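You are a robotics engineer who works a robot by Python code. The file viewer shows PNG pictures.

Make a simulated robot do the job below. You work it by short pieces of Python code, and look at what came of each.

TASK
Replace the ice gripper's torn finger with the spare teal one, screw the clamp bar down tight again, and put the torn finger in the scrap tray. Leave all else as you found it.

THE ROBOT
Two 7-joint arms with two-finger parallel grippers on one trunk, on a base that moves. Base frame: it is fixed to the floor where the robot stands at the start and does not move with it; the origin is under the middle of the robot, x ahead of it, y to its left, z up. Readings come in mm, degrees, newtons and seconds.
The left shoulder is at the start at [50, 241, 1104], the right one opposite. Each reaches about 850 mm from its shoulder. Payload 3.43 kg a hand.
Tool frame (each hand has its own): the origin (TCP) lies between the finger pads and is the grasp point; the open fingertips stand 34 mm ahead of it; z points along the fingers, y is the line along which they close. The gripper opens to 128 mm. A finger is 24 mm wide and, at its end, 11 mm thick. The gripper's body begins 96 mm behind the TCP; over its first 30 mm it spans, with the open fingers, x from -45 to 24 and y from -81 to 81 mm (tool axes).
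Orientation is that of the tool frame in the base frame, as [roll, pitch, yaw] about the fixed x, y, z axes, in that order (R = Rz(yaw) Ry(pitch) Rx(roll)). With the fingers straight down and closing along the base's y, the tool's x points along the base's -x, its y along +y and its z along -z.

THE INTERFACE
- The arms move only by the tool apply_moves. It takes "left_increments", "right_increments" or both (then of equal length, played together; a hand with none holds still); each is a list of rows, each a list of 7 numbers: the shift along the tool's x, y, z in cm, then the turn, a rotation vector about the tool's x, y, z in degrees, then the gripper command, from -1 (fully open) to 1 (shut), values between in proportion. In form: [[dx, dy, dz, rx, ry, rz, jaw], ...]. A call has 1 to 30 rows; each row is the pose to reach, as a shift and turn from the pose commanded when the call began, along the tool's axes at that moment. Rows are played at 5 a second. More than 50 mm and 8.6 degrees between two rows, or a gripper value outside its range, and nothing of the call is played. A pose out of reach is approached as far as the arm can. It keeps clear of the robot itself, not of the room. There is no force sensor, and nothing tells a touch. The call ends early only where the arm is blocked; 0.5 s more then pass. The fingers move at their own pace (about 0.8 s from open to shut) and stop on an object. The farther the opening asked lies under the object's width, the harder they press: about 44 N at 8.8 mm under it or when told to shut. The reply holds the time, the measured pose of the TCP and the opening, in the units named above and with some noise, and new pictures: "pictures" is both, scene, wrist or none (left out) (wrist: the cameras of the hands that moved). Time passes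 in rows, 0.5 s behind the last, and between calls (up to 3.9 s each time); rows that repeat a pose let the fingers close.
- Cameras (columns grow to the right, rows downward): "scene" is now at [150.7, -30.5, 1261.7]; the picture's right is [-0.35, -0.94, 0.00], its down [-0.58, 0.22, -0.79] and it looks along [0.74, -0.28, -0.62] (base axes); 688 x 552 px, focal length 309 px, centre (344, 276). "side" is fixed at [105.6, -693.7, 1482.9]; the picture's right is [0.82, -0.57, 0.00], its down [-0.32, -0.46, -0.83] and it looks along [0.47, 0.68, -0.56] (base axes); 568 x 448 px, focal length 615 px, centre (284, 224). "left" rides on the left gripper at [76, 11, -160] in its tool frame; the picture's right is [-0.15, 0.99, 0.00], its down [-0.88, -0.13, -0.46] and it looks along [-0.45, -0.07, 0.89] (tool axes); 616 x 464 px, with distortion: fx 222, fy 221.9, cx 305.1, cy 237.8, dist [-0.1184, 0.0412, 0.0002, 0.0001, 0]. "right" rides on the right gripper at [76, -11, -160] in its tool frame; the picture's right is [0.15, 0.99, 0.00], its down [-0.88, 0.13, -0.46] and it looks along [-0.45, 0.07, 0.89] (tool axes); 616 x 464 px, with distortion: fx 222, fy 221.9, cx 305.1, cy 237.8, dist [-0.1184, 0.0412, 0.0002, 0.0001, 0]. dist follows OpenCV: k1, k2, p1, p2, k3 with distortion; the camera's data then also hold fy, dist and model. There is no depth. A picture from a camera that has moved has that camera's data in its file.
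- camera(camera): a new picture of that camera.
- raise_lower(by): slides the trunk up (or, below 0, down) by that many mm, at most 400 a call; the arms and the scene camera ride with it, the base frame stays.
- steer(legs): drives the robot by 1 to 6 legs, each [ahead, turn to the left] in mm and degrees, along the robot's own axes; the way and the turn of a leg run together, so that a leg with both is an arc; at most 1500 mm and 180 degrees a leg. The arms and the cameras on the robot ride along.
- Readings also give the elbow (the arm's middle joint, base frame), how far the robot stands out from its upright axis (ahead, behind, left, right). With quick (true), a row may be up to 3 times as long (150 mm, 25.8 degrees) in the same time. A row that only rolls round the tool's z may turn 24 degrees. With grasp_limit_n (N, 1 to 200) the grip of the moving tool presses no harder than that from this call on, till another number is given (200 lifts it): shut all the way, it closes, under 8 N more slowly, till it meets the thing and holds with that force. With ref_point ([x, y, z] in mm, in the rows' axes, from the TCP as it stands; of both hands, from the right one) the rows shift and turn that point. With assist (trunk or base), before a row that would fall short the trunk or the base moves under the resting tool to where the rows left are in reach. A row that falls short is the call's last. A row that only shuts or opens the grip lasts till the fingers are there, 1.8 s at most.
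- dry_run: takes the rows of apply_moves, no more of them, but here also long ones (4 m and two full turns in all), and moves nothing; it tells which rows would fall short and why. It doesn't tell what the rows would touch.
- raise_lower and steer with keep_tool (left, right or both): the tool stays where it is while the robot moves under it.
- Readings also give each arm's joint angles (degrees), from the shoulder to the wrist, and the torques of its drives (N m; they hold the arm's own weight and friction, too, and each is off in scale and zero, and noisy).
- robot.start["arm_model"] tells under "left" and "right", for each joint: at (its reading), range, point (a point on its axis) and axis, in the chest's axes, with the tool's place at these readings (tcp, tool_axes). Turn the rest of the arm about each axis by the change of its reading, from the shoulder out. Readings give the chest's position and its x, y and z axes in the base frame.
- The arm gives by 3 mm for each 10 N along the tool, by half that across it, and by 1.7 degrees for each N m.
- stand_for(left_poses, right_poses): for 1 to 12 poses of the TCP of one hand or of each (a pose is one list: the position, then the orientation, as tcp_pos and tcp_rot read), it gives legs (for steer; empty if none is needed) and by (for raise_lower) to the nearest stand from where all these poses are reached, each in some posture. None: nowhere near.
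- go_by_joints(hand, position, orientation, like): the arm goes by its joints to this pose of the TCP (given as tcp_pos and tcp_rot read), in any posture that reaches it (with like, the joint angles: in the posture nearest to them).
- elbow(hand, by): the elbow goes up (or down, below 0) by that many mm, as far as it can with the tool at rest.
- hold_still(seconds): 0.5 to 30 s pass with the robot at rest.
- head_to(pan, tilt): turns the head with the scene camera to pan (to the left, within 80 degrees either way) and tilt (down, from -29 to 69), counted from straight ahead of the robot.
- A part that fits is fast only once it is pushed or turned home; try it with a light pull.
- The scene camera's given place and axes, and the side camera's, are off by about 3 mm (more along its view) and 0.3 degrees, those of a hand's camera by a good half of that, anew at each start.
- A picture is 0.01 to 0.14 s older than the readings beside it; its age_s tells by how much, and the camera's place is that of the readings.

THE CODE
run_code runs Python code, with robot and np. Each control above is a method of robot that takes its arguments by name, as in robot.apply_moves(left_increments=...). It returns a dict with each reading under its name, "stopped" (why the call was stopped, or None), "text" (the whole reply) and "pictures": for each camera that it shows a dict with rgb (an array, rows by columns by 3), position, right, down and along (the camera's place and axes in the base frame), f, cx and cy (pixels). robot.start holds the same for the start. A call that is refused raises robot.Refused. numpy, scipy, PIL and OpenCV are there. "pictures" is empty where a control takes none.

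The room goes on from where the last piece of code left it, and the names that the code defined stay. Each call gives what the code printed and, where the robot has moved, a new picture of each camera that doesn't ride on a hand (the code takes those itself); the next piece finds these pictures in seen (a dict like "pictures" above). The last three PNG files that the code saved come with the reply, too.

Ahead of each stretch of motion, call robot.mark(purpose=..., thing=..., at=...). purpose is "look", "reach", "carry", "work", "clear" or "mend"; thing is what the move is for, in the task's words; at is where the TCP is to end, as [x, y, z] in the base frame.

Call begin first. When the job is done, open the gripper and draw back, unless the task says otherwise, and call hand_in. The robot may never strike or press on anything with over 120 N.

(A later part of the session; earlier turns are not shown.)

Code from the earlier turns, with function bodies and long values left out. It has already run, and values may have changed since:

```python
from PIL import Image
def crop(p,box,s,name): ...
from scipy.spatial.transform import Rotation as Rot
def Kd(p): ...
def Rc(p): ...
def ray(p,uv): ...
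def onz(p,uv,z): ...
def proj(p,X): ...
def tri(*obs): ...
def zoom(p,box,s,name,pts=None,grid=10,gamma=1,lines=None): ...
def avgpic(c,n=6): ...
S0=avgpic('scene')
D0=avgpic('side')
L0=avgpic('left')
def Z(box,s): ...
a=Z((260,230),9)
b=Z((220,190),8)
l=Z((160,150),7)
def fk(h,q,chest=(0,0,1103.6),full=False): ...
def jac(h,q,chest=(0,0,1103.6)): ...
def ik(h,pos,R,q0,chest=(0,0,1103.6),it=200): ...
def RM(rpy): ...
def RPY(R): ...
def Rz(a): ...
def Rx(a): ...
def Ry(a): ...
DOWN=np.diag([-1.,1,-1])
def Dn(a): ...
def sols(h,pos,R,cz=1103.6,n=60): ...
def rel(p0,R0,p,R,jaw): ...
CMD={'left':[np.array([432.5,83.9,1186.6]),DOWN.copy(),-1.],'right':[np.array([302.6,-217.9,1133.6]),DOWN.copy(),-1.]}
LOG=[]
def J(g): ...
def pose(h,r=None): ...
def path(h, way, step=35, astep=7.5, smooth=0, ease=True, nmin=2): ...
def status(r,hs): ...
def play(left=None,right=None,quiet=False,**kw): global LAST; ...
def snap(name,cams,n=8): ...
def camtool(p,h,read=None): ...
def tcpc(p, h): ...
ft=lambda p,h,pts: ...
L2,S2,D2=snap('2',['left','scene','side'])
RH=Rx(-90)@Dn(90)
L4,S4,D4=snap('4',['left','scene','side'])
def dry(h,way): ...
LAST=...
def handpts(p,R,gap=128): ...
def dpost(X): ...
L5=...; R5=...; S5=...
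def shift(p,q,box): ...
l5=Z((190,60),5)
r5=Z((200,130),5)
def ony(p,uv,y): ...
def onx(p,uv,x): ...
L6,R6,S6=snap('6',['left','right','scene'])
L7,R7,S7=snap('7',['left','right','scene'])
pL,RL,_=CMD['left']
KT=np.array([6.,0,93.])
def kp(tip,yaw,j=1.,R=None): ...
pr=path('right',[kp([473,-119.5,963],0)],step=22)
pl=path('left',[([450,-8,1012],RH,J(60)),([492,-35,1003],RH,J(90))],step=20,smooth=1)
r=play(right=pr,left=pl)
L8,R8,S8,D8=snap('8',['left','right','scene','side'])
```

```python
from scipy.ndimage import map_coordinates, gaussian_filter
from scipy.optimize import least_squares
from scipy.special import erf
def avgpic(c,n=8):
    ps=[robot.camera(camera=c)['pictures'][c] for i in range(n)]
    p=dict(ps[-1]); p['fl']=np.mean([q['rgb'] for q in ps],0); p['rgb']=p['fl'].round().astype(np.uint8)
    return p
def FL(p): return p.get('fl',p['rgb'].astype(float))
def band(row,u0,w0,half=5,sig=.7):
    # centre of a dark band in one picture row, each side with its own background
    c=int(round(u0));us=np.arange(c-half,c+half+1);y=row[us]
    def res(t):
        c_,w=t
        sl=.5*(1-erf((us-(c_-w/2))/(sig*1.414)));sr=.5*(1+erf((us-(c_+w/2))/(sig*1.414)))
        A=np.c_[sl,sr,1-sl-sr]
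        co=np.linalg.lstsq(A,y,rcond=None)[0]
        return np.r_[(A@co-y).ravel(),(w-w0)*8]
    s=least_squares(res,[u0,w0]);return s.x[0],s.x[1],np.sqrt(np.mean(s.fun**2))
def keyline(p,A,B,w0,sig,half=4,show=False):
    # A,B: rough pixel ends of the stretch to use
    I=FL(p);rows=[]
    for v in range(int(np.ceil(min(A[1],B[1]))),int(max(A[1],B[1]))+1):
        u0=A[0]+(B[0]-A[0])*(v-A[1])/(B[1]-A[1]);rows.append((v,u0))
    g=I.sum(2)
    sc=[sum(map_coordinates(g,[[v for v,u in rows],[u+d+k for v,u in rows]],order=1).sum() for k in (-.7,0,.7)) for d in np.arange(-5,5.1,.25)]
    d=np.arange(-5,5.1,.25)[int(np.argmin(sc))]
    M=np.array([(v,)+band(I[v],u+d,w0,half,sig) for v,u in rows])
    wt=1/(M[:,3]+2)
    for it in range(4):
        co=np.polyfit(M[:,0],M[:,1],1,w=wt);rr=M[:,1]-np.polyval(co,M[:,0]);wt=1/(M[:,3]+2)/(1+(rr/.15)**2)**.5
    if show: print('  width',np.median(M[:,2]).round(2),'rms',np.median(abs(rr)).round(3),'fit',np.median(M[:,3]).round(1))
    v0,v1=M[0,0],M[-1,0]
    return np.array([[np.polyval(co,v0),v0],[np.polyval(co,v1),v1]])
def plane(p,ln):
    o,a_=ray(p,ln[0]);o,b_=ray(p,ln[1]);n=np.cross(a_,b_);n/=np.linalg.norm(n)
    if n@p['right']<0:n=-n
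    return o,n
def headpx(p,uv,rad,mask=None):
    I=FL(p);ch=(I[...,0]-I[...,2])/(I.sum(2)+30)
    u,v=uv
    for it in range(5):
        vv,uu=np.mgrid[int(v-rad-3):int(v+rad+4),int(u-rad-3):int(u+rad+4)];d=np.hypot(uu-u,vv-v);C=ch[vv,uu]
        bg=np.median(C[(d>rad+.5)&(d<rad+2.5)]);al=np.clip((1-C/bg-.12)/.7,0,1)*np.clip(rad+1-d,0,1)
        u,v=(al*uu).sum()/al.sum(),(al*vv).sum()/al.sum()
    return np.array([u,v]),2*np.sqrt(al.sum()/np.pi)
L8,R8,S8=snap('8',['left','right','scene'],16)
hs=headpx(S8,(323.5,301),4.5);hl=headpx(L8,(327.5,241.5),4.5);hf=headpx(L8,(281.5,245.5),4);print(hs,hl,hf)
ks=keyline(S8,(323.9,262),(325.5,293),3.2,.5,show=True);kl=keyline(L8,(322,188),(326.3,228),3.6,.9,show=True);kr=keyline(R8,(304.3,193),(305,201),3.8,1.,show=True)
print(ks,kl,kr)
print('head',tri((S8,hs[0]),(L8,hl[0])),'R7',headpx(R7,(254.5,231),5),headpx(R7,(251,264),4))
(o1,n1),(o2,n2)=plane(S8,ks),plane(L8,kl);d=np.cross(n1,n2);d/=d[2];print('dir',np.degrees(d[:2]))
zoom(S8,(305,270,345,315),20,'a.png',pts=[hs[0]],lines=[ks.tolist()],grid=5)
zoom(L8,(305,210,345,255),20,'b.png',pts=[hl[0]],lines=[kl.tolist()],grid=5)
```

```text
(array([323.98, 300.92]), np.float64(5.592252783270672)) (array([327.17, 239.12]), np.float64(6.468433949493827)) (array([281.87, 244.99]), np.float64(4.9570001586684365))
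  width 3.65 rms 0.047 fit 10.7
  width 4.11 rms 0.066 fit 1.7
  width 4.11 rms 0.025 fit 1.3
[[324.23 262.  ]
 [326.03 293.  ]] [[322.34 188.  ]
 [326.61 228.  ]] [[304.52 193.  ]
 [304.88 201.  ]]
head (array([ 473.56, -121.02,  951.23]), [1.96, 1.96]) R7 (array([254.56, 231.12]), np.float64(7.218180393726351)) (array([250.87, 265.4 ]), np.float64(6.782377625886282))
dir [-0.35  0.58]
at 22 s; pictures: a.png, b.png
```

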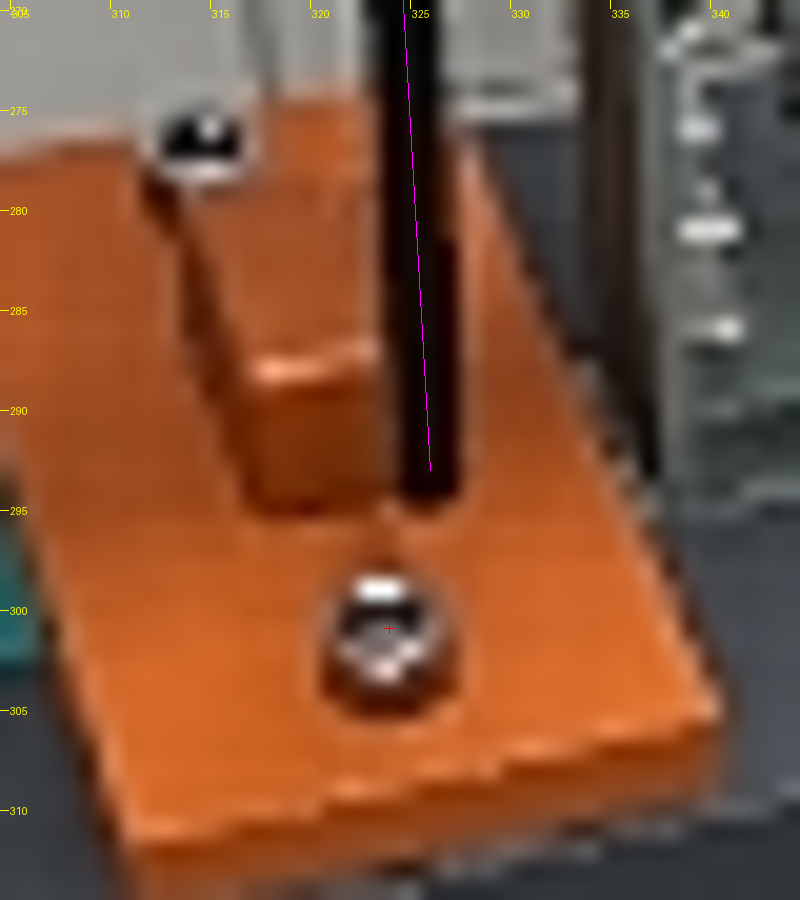

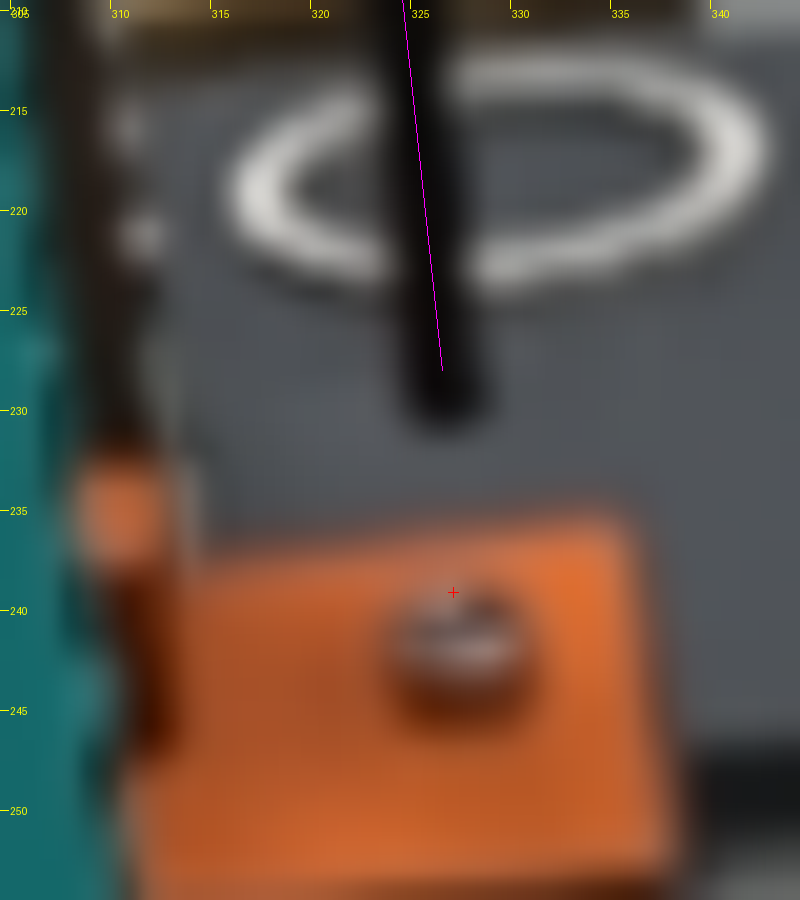

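```python
def symaxis(p,X,uv,rows,half,show=False):
    # column of the mirror axis of a round head at row uv[1]
    I=FL(p);q=proj(p,[X,np.array(X)-[0,0,5]]);sl=(q[1,0]-q[0,0])/(q[1,1]-q[0,1])
    dv,du=np.meshgrid(np.arange(rows[0],rows[1]+.01,.5),np.arange(.5,half+.01,.25),indexing='ij')
    Y=I@np.array([.55,.35,.1])
    def res(t):
        A=map_coordinates(Y,[uv[1]+dv-sl*du,t[0]+sl*dv+du],order=3);B=map_coordinates(Y,[uv[1]+dv+sl*du,t[0]+sl*dv-du],order=3)
        return ((A-B)-t[1]*du*(A+B)/2).ravel()
    s=least_squares(res,[uv[0],0.],diff_step=None,x_scale=[1,.02],loss='soft_l1',f_scale=8)
    return np.array([s.x[0],uv[1]])
Xn=np.array([474,-119,950.])
for p in (S0,S2,S5,S6,S7,S8): print(symaxis(p,Xn,(323.7,300.5),(0,5),5),symaxis(p,Xn,(323.7,300.5),(-2,2),4),shift(S8,p,(305,297,345,322)))
print(symaxis(L8,Xn,(327.4,241),(0,6),6),symaxis(L8,Xn,(327.4,241),(-1.5,2),5))
YAW=0.;TIP=np.array([473,-119.5,963.])
def roll(tip,yaw,dmax=22,ease=True,j=1.):
    # poses that turn the key about its own tip, from the commanded pose
    global YAW,TIP
    tip=np.array(tip,float);n=max(2,int(np.ceil(abs(yaw-YAW)/dmax+(1 if ease else 0))));w=np.ones(n)
    if ease and n>=3:w[0]=.6;w[-1]=.4
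    s=np.cumsum(w)/w.sum();out=[kp(TIP+(tip-TIP)*t,YAW+(yaw-YAW)*t,j) for t in s];YAW=yaw;TIP=tip;return out
def rel(p0,R0,p,R,jaw): return list(R0.T@(np.array(p)-p0)/10)+list(np.round(Rot.from_matrix(R0.T@R).as_rotvec(degrees=True),6))+[jaw]
robot.mark(purpose='carry',thing='hex key',at=kp([473.6,-116.3,960],-145)[0].tolist())
rows=roll([473.6,-116.3,960],-145)
try: r=play(right=rows)
except robot.Refused as ex: print('refused',ex);YAW=0.;TIP=np.array([473,-119.5,963.])
```

```text
[323.77 300.5 ] [323.82 300.5 ] (array([0.1 , 0.37]), 0.928)
[323.75 300.5 ] [323.84 300.5 ] (array([0.06, 0.46]), 0.924)
[323.72 300.5 ] [323.65 300.5 ] (array([0.03, 0.92]), 0.966)
[323.8 300.5] [323.8 300.5] (array([0.13, 0.17]), 0.942)
[323.8 300.5] [323.78 300.5 ] (array([0.14, 0.19]), 0.941)
[323.71 300.5 ] [323.66 300.5 ] (array([0., 0.]), 1.0)
[327.38 241.  ] [328.16 241.  ]
refused row 5 steps farther than a row can; nothing moved
at 22 s; pictures: scene, side
```

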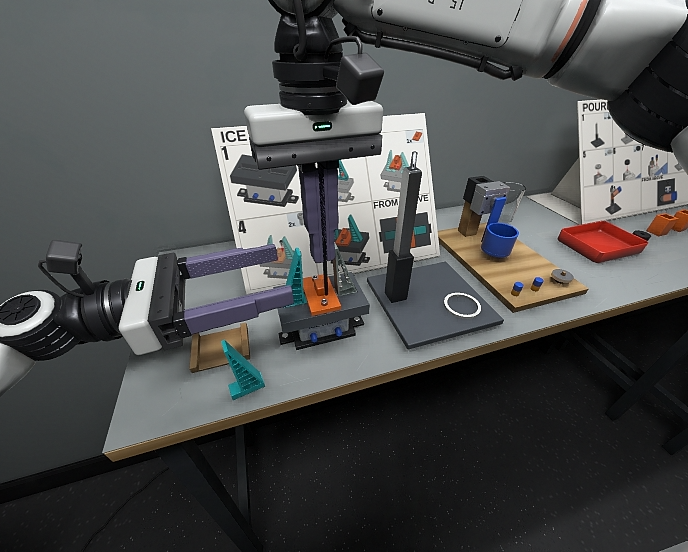

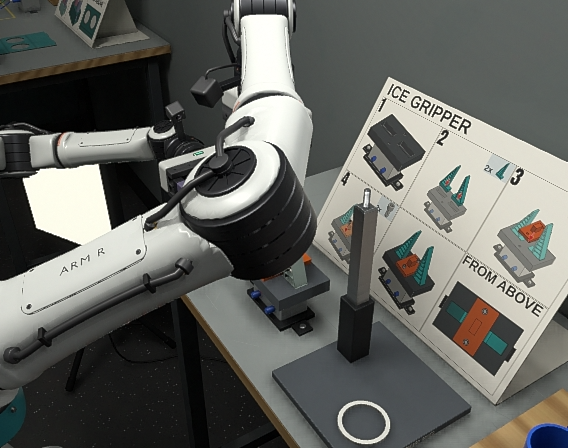

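```python
W=[CMD['right']]+rows
print([(round(np.linalg.norm(u[0]-v[0]),2),round(np.degrees(Rot.from_matrix(u[1].T@v[1]).magnitude()),1)) for u,v in zip(W,W[1:])])
for dm in (19,16,13):
    YAW=0.;TIP=np.array([473,-119.5,963.])
    rows=roll([473.6,-116.3,960],-145,dm)
    try: r=play(right=rows);print('ok',dm,len(rows));break
    except robot.Refused as ex: print(dm,'refused',ex)
L9,R9,S9=snap('9',['left','right','scene'],12)
zoom(L9,(280,160,360,270),9,'a.png',gamma=.7)
zoom(R9,(260,150,350,230),10,'b.png',gamma=.8)
zoom(S9,(290,240,360,320),11,'c.png',gamma=.8)
```

```text
[(np.float64(1.05), np.float64(12.4)), (np.float64(1.76), np.float64(20.7)), (np.float64(1.84), np.float64(20.7)), (np.float64(1.97), np.float64(20.7)), (np.float64(2.12), np.float64(20.7)), (np.float64(2.29), np.float64(20.7)), (np.float64(2.43), np.float64(20.7)), (np.float64(1.01), np.float64(8.3))]
19 refused row 7 steps farther than a row can; nothing moved
t 24.8 stopped None chest [0.4, 1.0, 1104.2]
  right pos [ 467.5 -118.6 1054.2] err [-1.19  1.14  1.2 ] rot err [-0.11  0.16 -0.3 ] gap 4.2 
     q [130.8, 23.7, -114.8, 85.6, -52.7, 88.2, 18.3] tq [13.35, -0.41, 5.53, -3.56, -0.04, 0.07, -0.05]
ok 16 11
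at 25 s; pictures: scene, side, a.png, b.png, c.png
```

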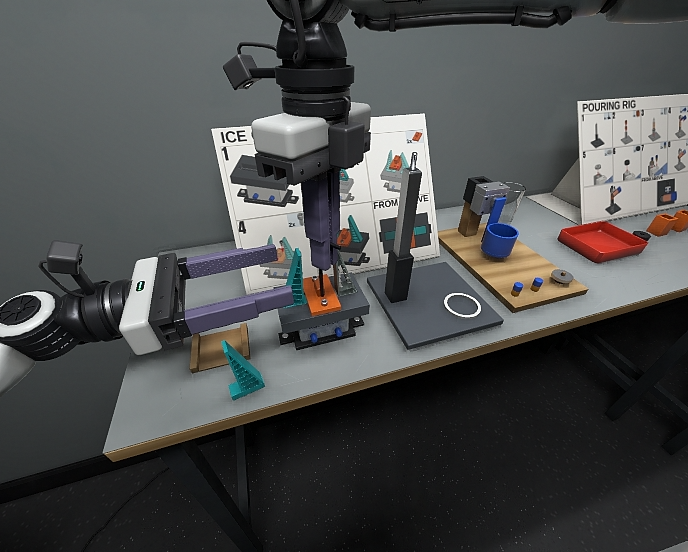

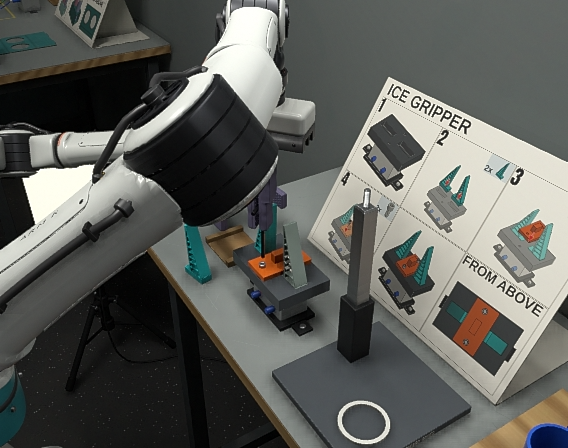

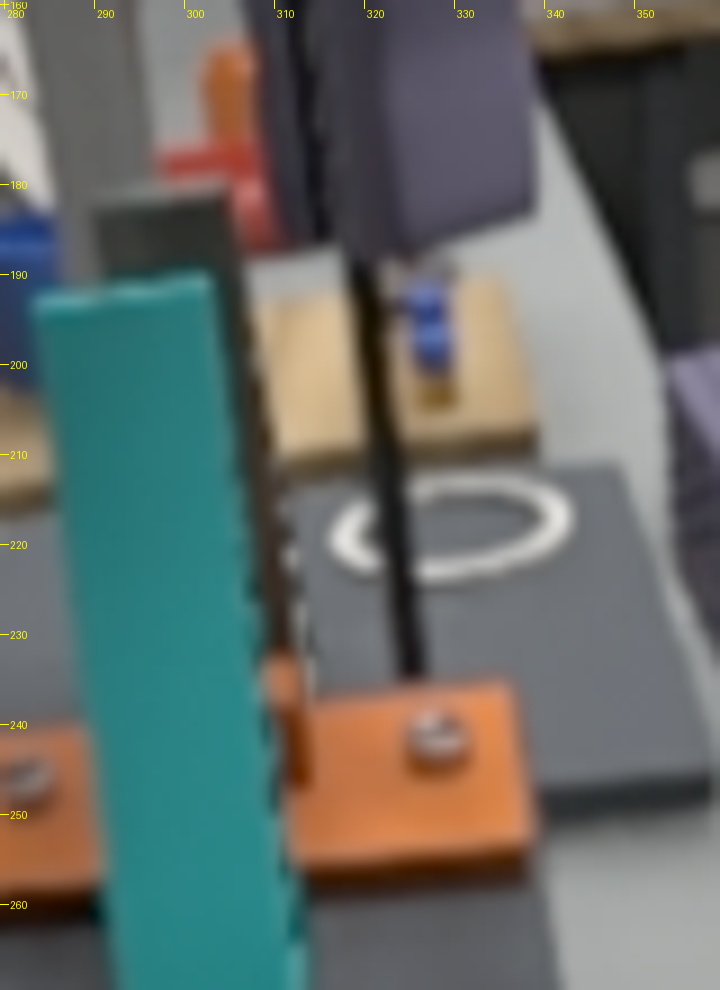

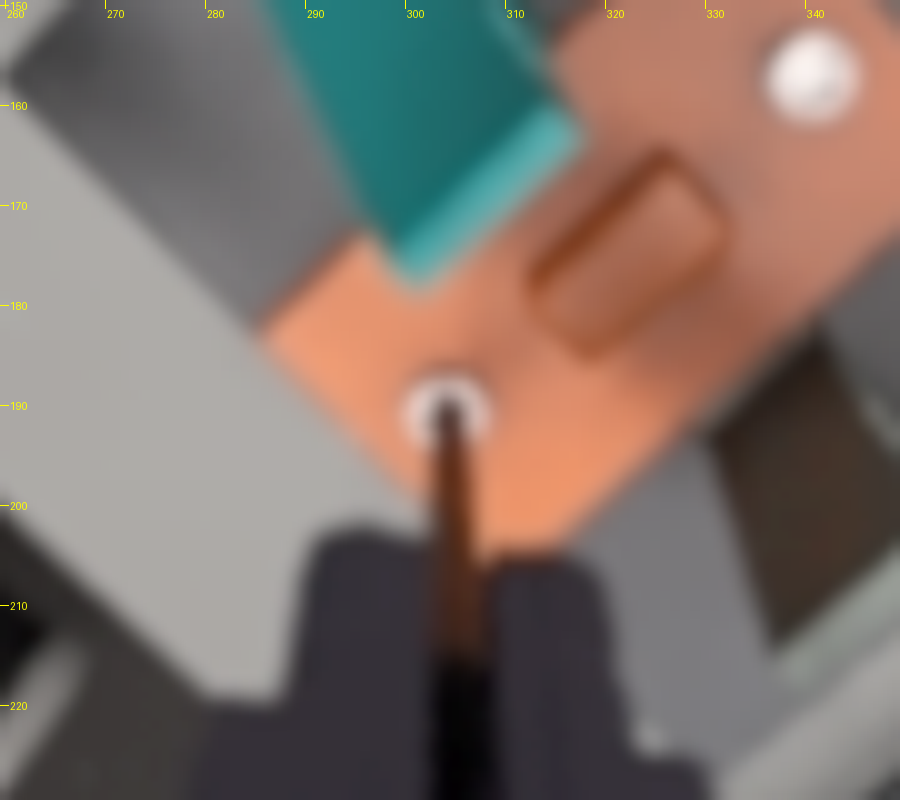

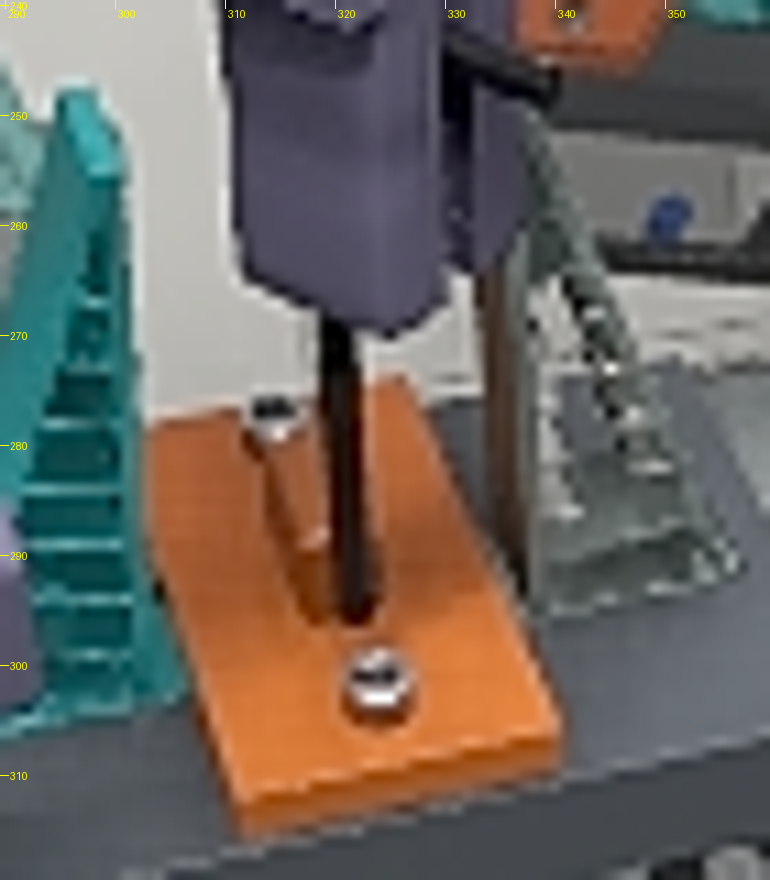

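```python
D9,=snap('9',['side'],12)
SC={'near':np.array([473.5,-118.5,949.])}
def aimcam(p,X,uv):
    # the picture's camera, turned a hair so that X falls on uv
    o,v=ray(p,uv);w=(X-o)/np.linalg.norm(X-o);ax=np.cross(v,w);Q=Rot.from_rotvec(ax).as_matrix()
    q=dict(p)
    for k in ('right','down','along'):q[k]=Q@p[k]
    return q
PAR={'scene':(3.4,.5),'left':(4.,.9),'side':(3.4,.6)}
def keyplane(p,X,uv,z0,z1,show=False):
    q=aimcam(p,X,uv);A,B=proj(q,[X+[0,0,z1],X+[0,0,z0]]);ln=keyline(q,A,B,*PAR[p['cam']],show=show)
    o,n=plane(q,ln);return n,(o-X)@n,ln
def solve(pl):
    N=np.array([x[0] for x in pl]);b_=np.array([x[1] for x in pl])
    d=np.linalg.lstsq(N[:,:2],b_,rcond=None)[0];t=np.linalg.lstsq(N[:,:2],-N[:,2],rcond=None)[0]
    return d,np.degrees(t),N[:,:2]@d-b_
X=SC['near'];MEAS=[]
for nm,S_,L_,D_,z0,z1 in (('8',S8,L8,None,18,65),('9',S9,L9,D9,14,55)):
    vs=300.5+shift(S8,S_,(305,297,345,322))[0][1];us=symaxis(S_,X,(323.7,vs),(0,5),5)
    vl=241+shift(L8,L_,(314,237,345,265))[0][1];ul=symaxis(L_,X,(327.4,vl),(0,6),6)
    pl=[keyplane(S_,X,us,z0,z1,True),keyplane(L_,X,ul,z0,z1+5,True)]
    print(nm,us,ul,solve(pl))
    if D_:
        ud=symaxis(D_,X,(261.9,263.2),(0,5),5);pl.append(keyplane(D_,X,ud,z0,z1,True));print(ud,solve(pl))
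        zoom(D_,(240,210,290,280),14,'a.png',pts=[ud],lines=[pl[-1][2].tolist()],gamma=.7)
    MEAS.append((nm,solve(pl[:2])[0]))
```

```text
width 3.63 rms 0.054 fit 10.4
  width 4.15 rms 0.063 fit 1.6
8 [323.71 300.5 ] [327.38 241.  ] (array([-0.87, -4.02]), array([-0.43,  0.47]), array([0., 0.]))
  width 3.63 rms 0.086 fit 9.3
  width 3.88 rms 0.102 fit 2.2
9 [323.79 300.93] [327.81 240.99] (array([1.94, 1.37]), array([0.58, 0.93]), array([0., 0.]))
  width 2.25 rms 0.085 fit 9.8
[261.76 263.2 ] (array([1.81, 1.48]), array([0.84, 0.71]), array([-0.07,  0.13,  0.14]))
at 25 s; pictures: a.png
```

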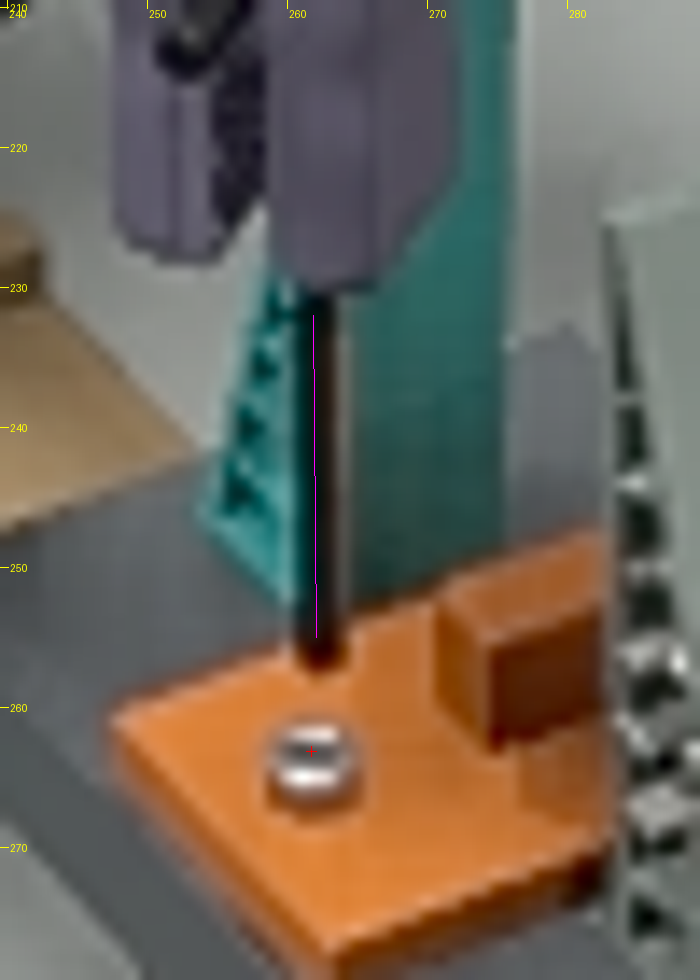

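```python
def setKT(k):
    global KT,TIP
    KT=np.array(k,float);TIP=CMD['right'][0]+CMD['right'][1]@KT
def roll(tip,yaw,dmax=22,ease=True,j=1.):
    global YAW,TIP
    tip=np.array(tip,float);n=max(2,int(np.ceil(abs(yaw-YAW)/dmax)))
    while True:
        w=np.ones(n)
        if ease and n>=4:w[0]=.6;w[-1]=.4
        s=np.cumsum(w)/w.sum();out=[kp(TIP+(tip-TIP)*t,YAW+(yaw-YAW)*t,j) for t in s]
        W=[kp(TIP,YAW)]+out;da=np.diff(np.r_[0,s])*abs(yaw-YAW)
        if all((np.linalg.norm(u[0]-v[0])<1.97 and d<=dmax) or d<8.5 for u,v,d in zip(W,W[1:],da)):break
        n+=1
    YAW=yaw;TIP=tip;return out
setKT([7.4,-.8,93])
robot.mark(purpose='carry',thing='hex key',at=kp([472.4,-116.25,953],-280)[0].tolist())
r=play(right=roll([472.4,-116.25,953],-280))
L10,R10,S10,D10=snap('10',['left','right','scene','side'],12)
REF={'near':{'scene':(S8,np.array([323.71,300.5]),(305,305,345,322)),'left':(L9,np.array([327.6,241.]),(314,247,345,265)),'side':(D9,np.array([261.76,263.2]),(245,268,285,290))}}
def meas(which,pics,z0,z1,show=False):
    X=SC[which];pl=[];U={}
    for p in pics:
        if p['cam'] not in REF[which]:continue
        p0,uv,box=REF[which][p['cam']]
        try: s,cc=shift(p0,p,box)
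        except Exception: print(p['cam'],'no match');continue
        if cc<.8: print(p['cam'],'poor match',cc);continue
        U[p['cam']]=uv+s;pl.append(keyplane(p,X,uv+s,z0,z1,show))
    d,t,res=solve(pl);print('offset',d,'tilt',t,'resid',res,U);return d,U
def panel(pics,cs,name='a.png',w=44,s=11,gamma=.75):
    ims=[zoom(p,(int(c_[0])-w//2,int(c_[1])-w*5//8,int(c_[0])+w//2,int(c_[1])+w*3//8),s,None,gamma=gamma,grid=10) for p,c_ in zip(pics,cs)]
    im=Image.new('RGB',(sum(i.width for i in ims),ims[0].height));x=0
    for i in ims: im.paste(i,(x,0));x+=i.width
    if name: im.save(name)
    return im
d,U=meas('near',[S10,L10,D10],8,50,True)
panel([S10,L10,D10],[(324,301),(327,241),(262,263)])
zoom(R10,(280,165,330,215),14,'b.png')
```

```text
t 27.4 stopped None chest [0.2, 0.9, 1103.8]
  right pos [ 472.5 -109.  1046.9] err [-0.4  -0.18  0.9 ] rot err [-0.02 -0.1  -0.1 ] gap 4.2 
     q [139.2, 16.3, -129.8, 84.8, -40.6, 79.1, 146.3] tq [13.05, 0.11, 4.09, -4.13, -0.1, 0.01, -0.05]
  width 3.58 rms 0.056 fit 7.8
  width 3.68 rms 0.058 fit 1.7
  width 2.83 rms 0.167 fit 10.8
offset [-0.01  1.29] tilt [-0.76  0.24] resid [ 0.14 -0.27 -0.27] {'scene': array([323.8, 301.1]), 'left': array([327.71, 241.02]), 'side': array([261.78, 263.2 ])}
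at 27 s; pictures: scene, side, a.png, b.png
```

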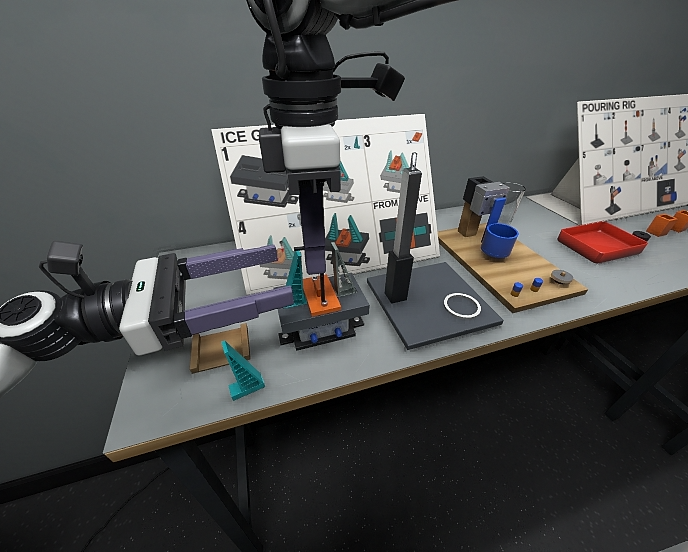

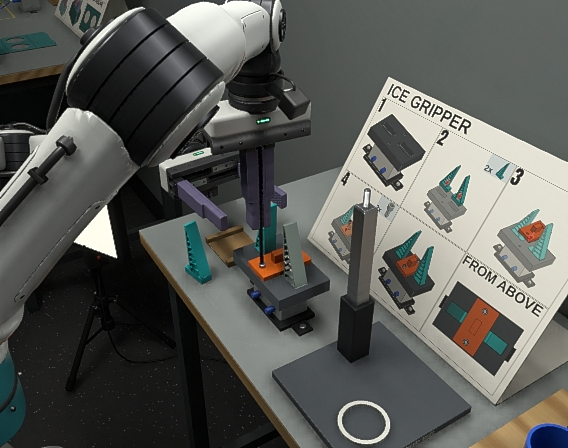

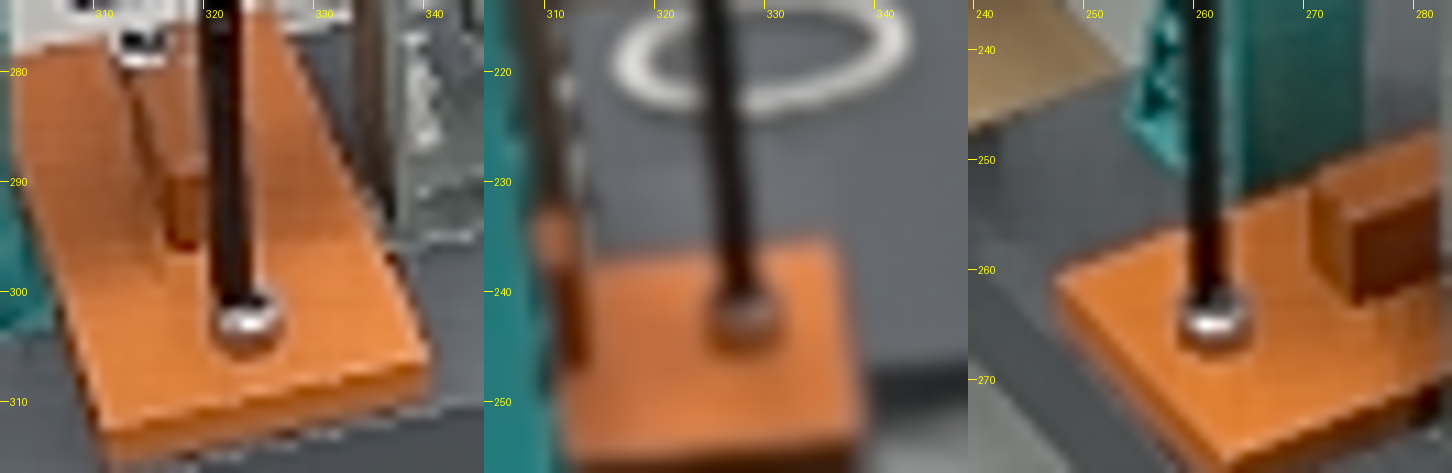

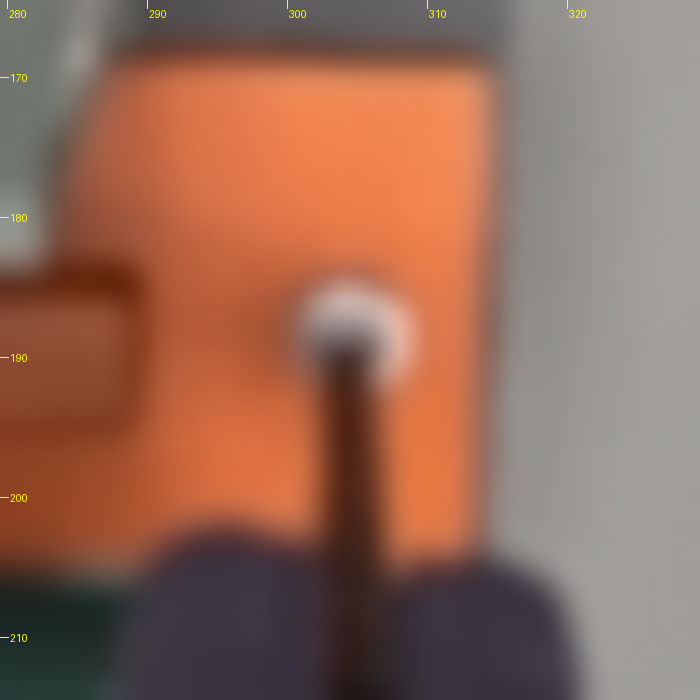

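```python
def slide(*tips,yaw=None):
    global TIP,YAW
    out=[kp(t,YAW) for t in tips];TIP=np.array(tips[-1],float);return out
robot.mark(purpose='work',thing='near screw of the clamp bar',at=kp([472.4,-117.5,944.5],-280)[0].tolist())
r=play(right=slide([472.4,-117.5,952.5],[472.4,-117.5,951],[472.4,-117.5,949],[472.4,-117.5,947],[472.4,-117.5,944.5]))
L11,R11,S11,D11=snap('11',['left','right','scene','side'],12)
d,U=meas('near',[S11,L11,D11],6,42,True)
def dz(p,q,box,X):
    s,cc=shift(p,q,box);e=proj(p,[X,X+[0,0,1]]);return round(s[1]/(e[1,1]-e[0,1]),2),s,cc
print(dz(D10,D11,(245,195,275,235),CMD['right'][0]-[0,0,25]),dz(S10,S11,(303,240,328,275),CMD['right'][0]-[0,0,25]),dz(L10,L11,(308,165,335,200),CMD['right'][0]-[0,0,25]))
panel([S11,L11,D11],[(324,301),(327,241),(262,263)])
zoom(R11,(280,165,330,215),14,'b.png')
```

```text
t 28.7 stopped None chest [-0.5, 1.1, 1104.6]
  right pos [ 472.9 -110.1 1044.4] err [ 0.   -0.03  6.9 ] rot err [ 0.11 -0.53  0.2 ] gap 4.2 
     q [139.2, 16.8, -130.0, 85.8, -41.1, 78.2, 146.3] tq [7.01, -0.81, 1.43, -1.3, -0.19, 0.23, 0.05]
  width 3.54 rms 0.033 fit 6.8
  width 3.56 rms 0.076 fit 1.5
  width 3.15 rms 0.113 fit 9.7
offset [-0.21 -0.2 ] tilt [-1.19 -0.49] resid [ 0.03 -0.06 -0.06] {'scene': array([323.79, 301.12]), 'left': array([327.21, 241.26]), 'side': array([261.73, 263.19])}
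(np.float64(-2.04), array([0.28, 1.24]), 0.898) (np.float64(-2.57), array([1.6 , 1.53]), 0.851) (np.float64(-2.74), array([0.09, 2.44]), 0.991)
at 29 s; pictures: scene, side, a.png, b.png
```

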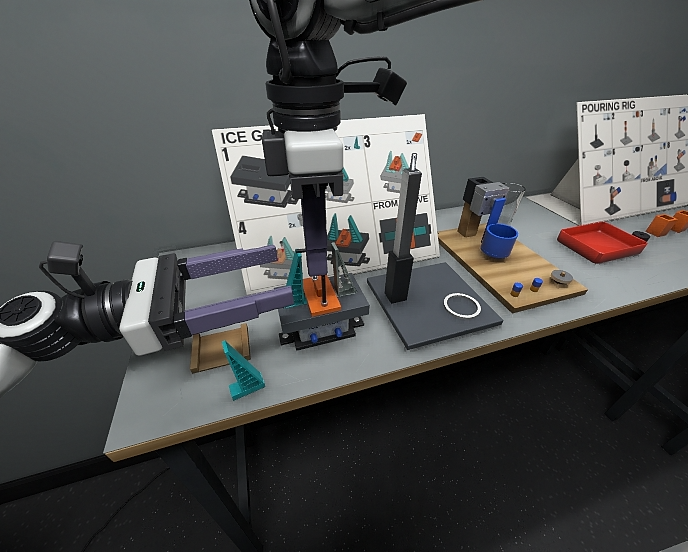

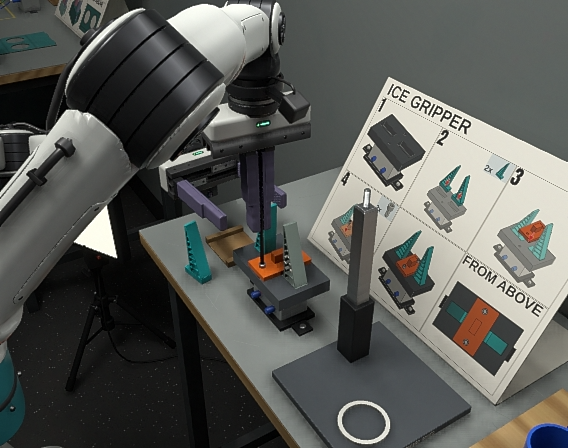

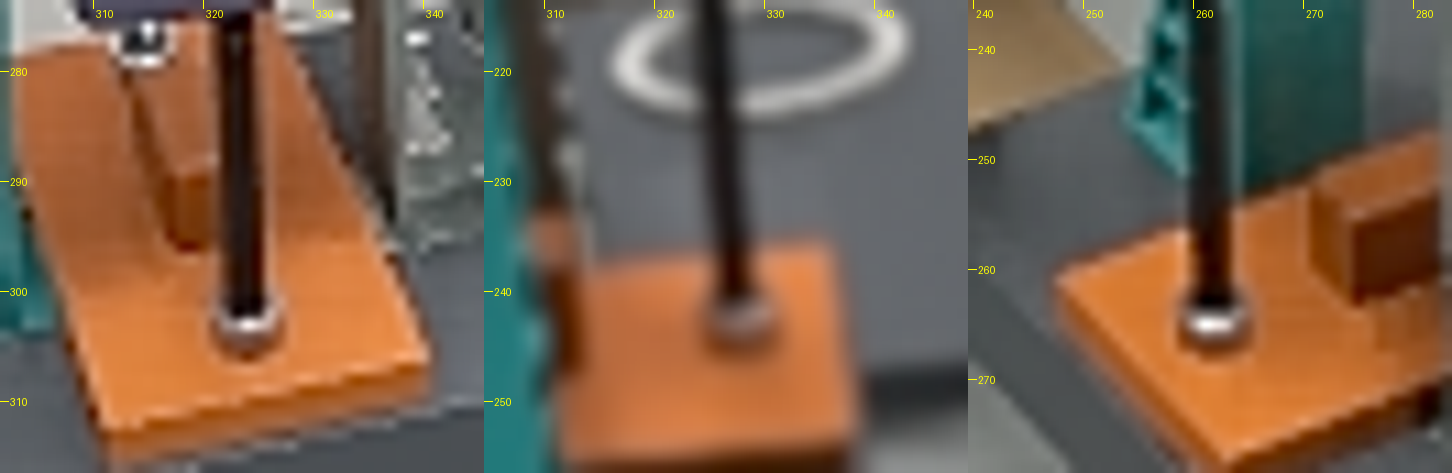

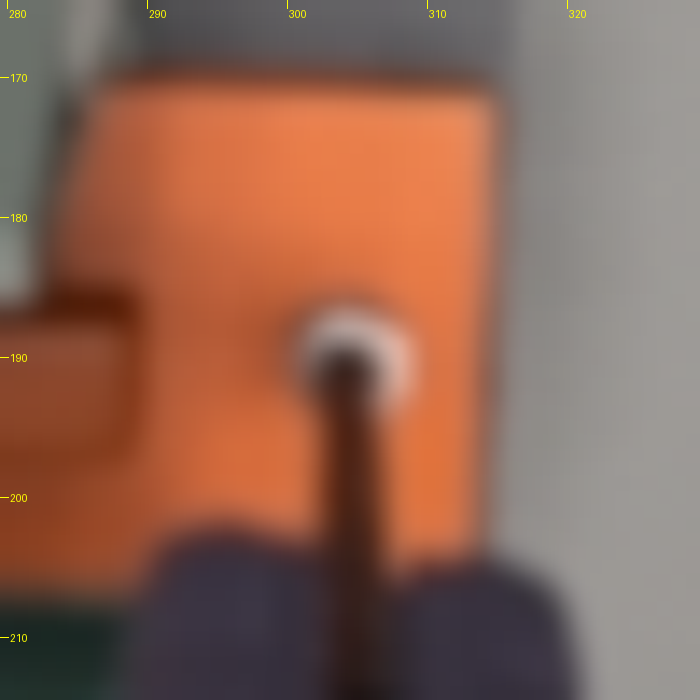

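```python
def brief(r,h='right'):
    p,R=pose(h,r);print('yaw',YAW,'tip cmd',TIP,'err',p-CMD[h][0],'rot',Rot.from_matrix(R@CMD[h][1].T).as_rotvec(degrees=True),'gap',r[h+'_finger_gap'],'tq',r[h+'_joint torques'],'q7',r[h+'_joint angles'][6],r['stopped'] or '')
robot.mark(purpose='work',thing='near screw of the clamp bar',at=kp([472.4,-117.4,945.5],-220)[0].tolist())
for y in (-260,-240,-220):
    r=play(right=roll([472.4,-117.4,945.5],y,7,ease=False),quiet=True);brief(r)
    if abs(r['right_joint torques'][6])>.6: break
L12,R12,S12,D12=snap('12',['left','right','scene','side'],12)
d,U=meas('near',[S12,L12,D12],6,42,True)
panel([S12,L12,D12],[(324,301),(327,241),(262,263)])
zoom(R12,(280,165,330,215),14,'b.png')
```

```text
yaw -260 tip cmd [ 472.4 -117.4  945.5] err [-0.73  0.25  6.4 ] rot [ 0.09 -0.49  0.  ] gap 4.2 tq [9.14, -0.4, 2.54, -2.65, -0.16, 0.55, -0.04] q7 129.1 
yaw -240 tip cmd [ 472.4 -117.4  945.5] err [-0.81 -0.61  2.2 ] rot [ 0.63 -0.1   0.1 ] gap 4.2 tq [10.82, 0.36, 3.41, -2.54, -0.25, 0.64, 0.0] q7 111.1 
yaw -220 tip cmd [ 472.4 -117.4  945.5] err [0.68 0.56 3.  ] rot [ 0.43 -0.1  -0.2 ] gap 4.2 tq [11.54, 0.2, 4.13, -2.19, 0.03, 0.51, -0.08] q7 93.3 
  width 3.46 rms 0.049 fit 6.0
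  width 3.61 rms 0.064 fit 1.3
  width 3.14 rms 0.087 fit 8.9
offset [-0.21 -0.3 ] tilt [-0.41 -0.6 ] resid [ 0.02 -0.04 -0.04] {'scene': array([323.85, 301.13]), 'left': array([327.65, 241.13]), 'side': array([261.74, 263.22])}
at 32 s; pictures: scene, side, a.png, b.png
```

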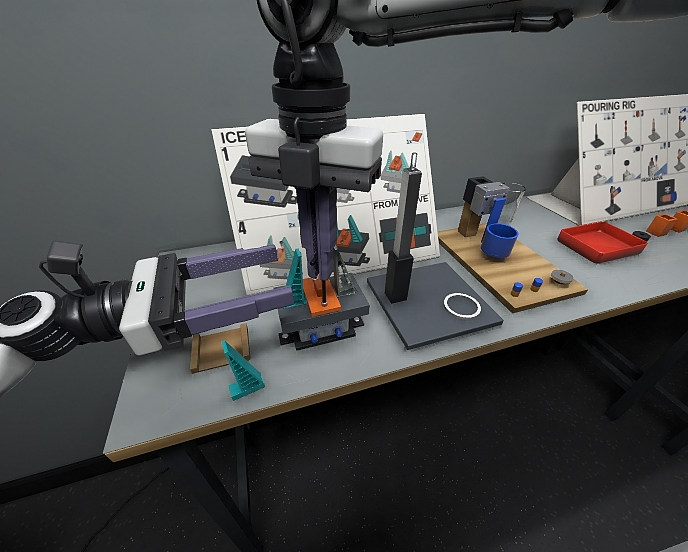

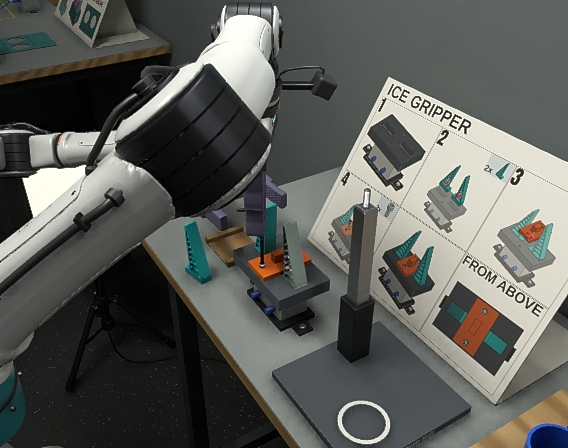

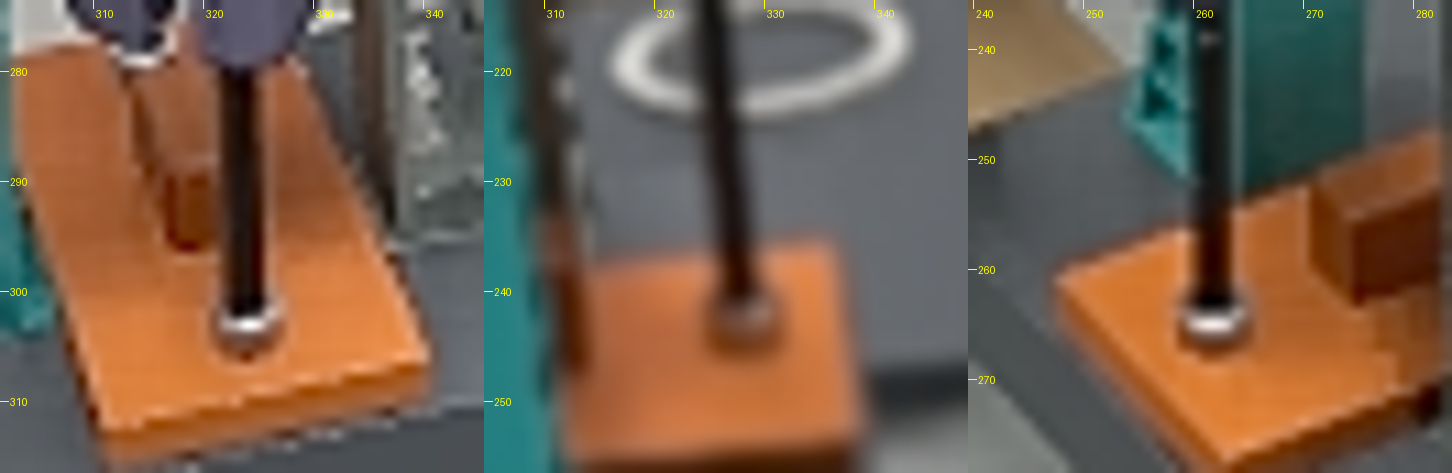

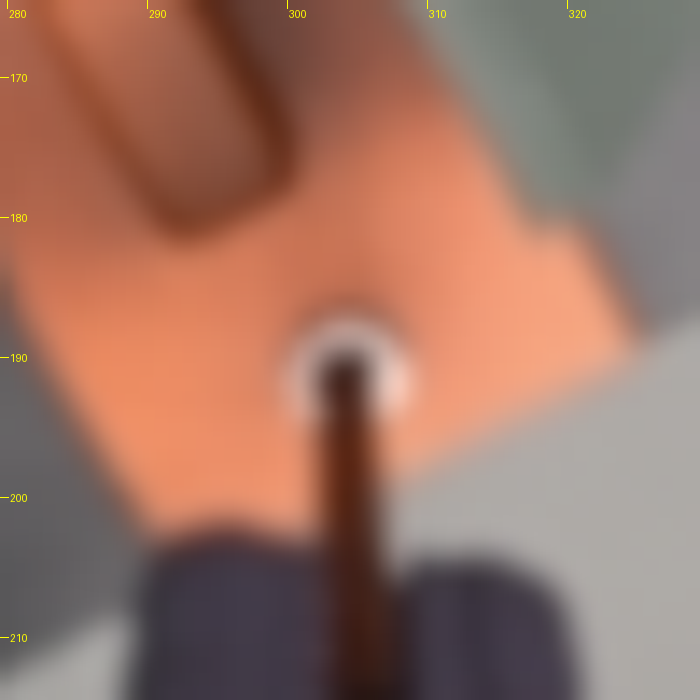

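```python
robot.mark(purpose='work',thing='near screw of the clamp bar',at=kp([472.5,-117.2,947],30)[0].tolist())
r=play(right=roll([472.5,-117.2,947],30),quiet=True);brief(r);print(r['right_joint angles'])
L13,R13,S13,D13=snap('13',['left','right','scene','side'],12)
d,U=meas('near',[S13,L13,D13],8,42,True)
panel([S13,L13,D13],[(324,301),(327,241),(262,263)])
zoom(R13,(280,165,330,215),14,'b.png')
```

```text
Traceback (most recent call last):
  File "code34", line 3, in <module>
    r=play(right=roll([472.5,-117.2,947],30),quiet=True);brief(r);print(r['right_joint angles'])
  File "code9", line 38, in play
    r=robot.apply_moves(**args,**kw);LAST=r;LOG.append(r)
Refused: row 14 steps farther than a row can; nothing moved
at 32 s; pictures: scene, side
```

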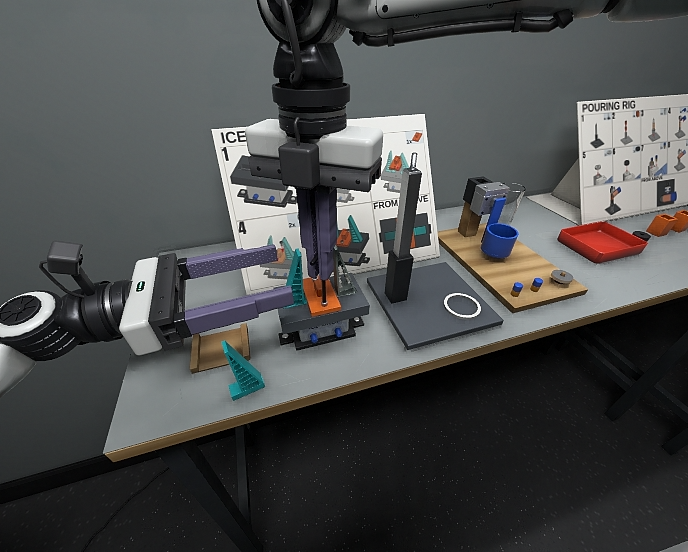

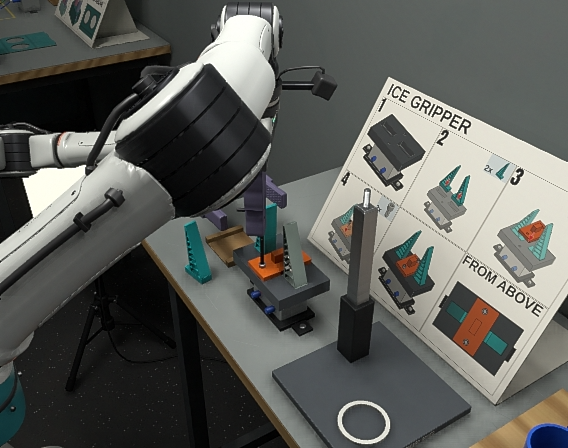

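```python
def rowsof(h,x):
    out=[];prev=np.zeros(3)
    for w in x:
        q=rel(CMD[h][0],CMD[h][1],*w);v=np.array(q[3:6]);a_=np.linalg.norm(v)
        if a_>1e-6:
            alt=v-v/a_*360
            if np.linalg.norm(alt-prev)<np.linalg.norm(v-prev):v=alt
        prev=v;out.append([float(t) for t in list(q[:3])+list(v)+[q[6]]])
    return out
def play(left=None,right=None,quiet=False,**kw):
    global LAST
    A={h:list(x) for h,x in (('left',left),('right',right)) if x}
    n=max(len(x) for x in A.values())
    for x in A.values(): x+= [x[-1]]*(n-len(x))
    for i in range(0,n,30):
        args={h+'_increments':rowsof(h,x[i:i+30]) for h,x in A.items()}
        r=robot.apply_moves(**args,**kw);LAST=r;LOG.append(r)
        for h,x in A.items(): CMD[h]=list(x[i:i+30][-1])
        if r['stopped']:
            print(r['text']);break
    if not quiet: status(r,A.keys())
    return r
YAW=-220;TIP=np.array([472.4,-117.4,945.5])
r=play(right=roll([472.5,-117.2,947],30),quiet=True);brief(r);print(r['right_joint angles'])
L13,R13,S13,D13=snap('13',['left','right','scene','side'],12)
d,U=meas('near',[S13,L13,D13],8,42,True)
panel([S13,L13,D13],[(324,301),(327,241),(262,263)])
zoom(R13,(280,165,330,215),14,'b.png')
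```

```text
Traceback (most recent call last):
  File "code35", line 25, in <module>
    r=play(right=roll([472.5,-117.2,947],30),quiet=True);brief(r);print(r['right_joint angles'])
  File "code35", line 18, in play
    r=robot.apply_moves(**args,**kw);LAST=r;LOG.append(r)
Refused: row 14 steps farther than a row can; nothing moved
at 32 s; pictures: scene, side
```

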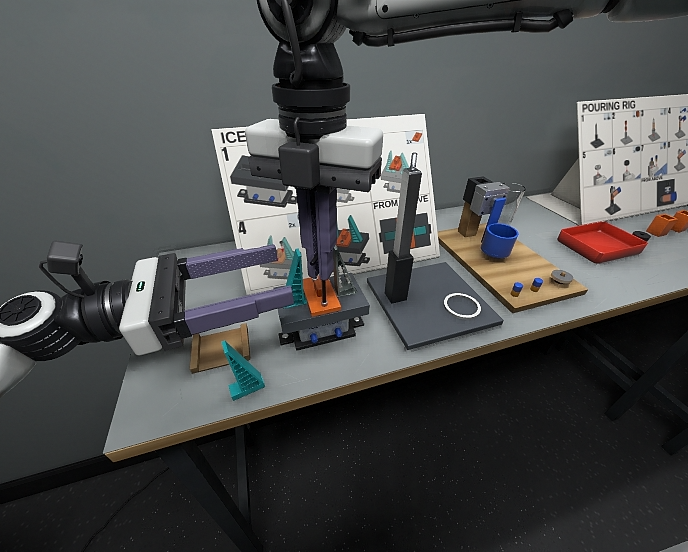

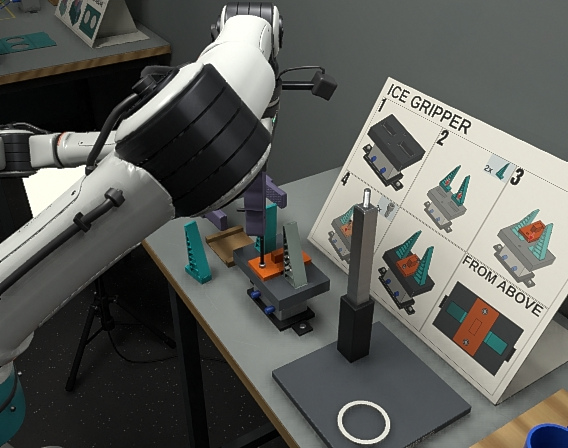

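```python
YAW=-220;TIP=np.array([472.4,-117.4,945.5])
x=roll([472.5,-117.2,947],30);YAW=-220;TIP=np.array([472.4,-117.4,945.5])
A=np.array(rowsof('right',x));print(np.c_[A[:,:3]*10,A[:,3:],np.linalg.norm(np.diff(np.r_[np.zeros((1,3)),A[:,:3]],axis=0),axis=1)*10])
```

```text
[[   0.21    1.12   -0.05    0.      0.     -8.82    1.      1.14]
 [   0.93    2.87   -0.14    0.      0.    -23.53    1.      1.89]
 [   2.07    4.37   -0.23    0.      0.    -38.24    1.      1.9 ]
 [   3.57    5.54   -0.32    0.      0.    -52.94    1.      1.9 ]
 [   5.31    6.29   -0.41    0.      0.    -67.65    1.      1.9 ]
 [   7.19    6.57   -0.49    0.      0.    -82.35    1.      1.9 ]
 [   9.08    6.36   -0.58   -0.     -0.    -97.06    1.      1.91]
 [  10.86    5.68   -0.67   -0.     -0.   -111.76    1.      1.91]
 [  12.42    4.57   -0.76   -0.     -0.   -126.47    1.      1.91]
 [  13.64    3.09   -0.85   -0.     -0.   -141.18    1.      1.92]
 [  14.45    1.36   -0.94   -0.     -0.   -155.88    1.      1.92]
 [  14.8    -0.53   -1.02   -0.     -0.   -170.59    1.      1.92]
 [  14.66   -2.44   -1.11    0.      0.   -185.29    1.      1.92]
 [  14.04   -4.26   -1.2     0.      0.   -200.      1.      1.92]
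 [  12.98   -5.86   -1.29    0.      0.   -214.71    1.      1.92]
 [  11.56   -7.14   -1.38    0.      0.   -229.41    1.      1.92]
 [   9.86   -8.02   -1.46    0.      0.   -244.12    1.      1.92]
 [   9.13   -8.24   -1.5     0.      0.   -250.      1.      0.77]]
at 32 s; pictures: none, as the robot has not moved
```

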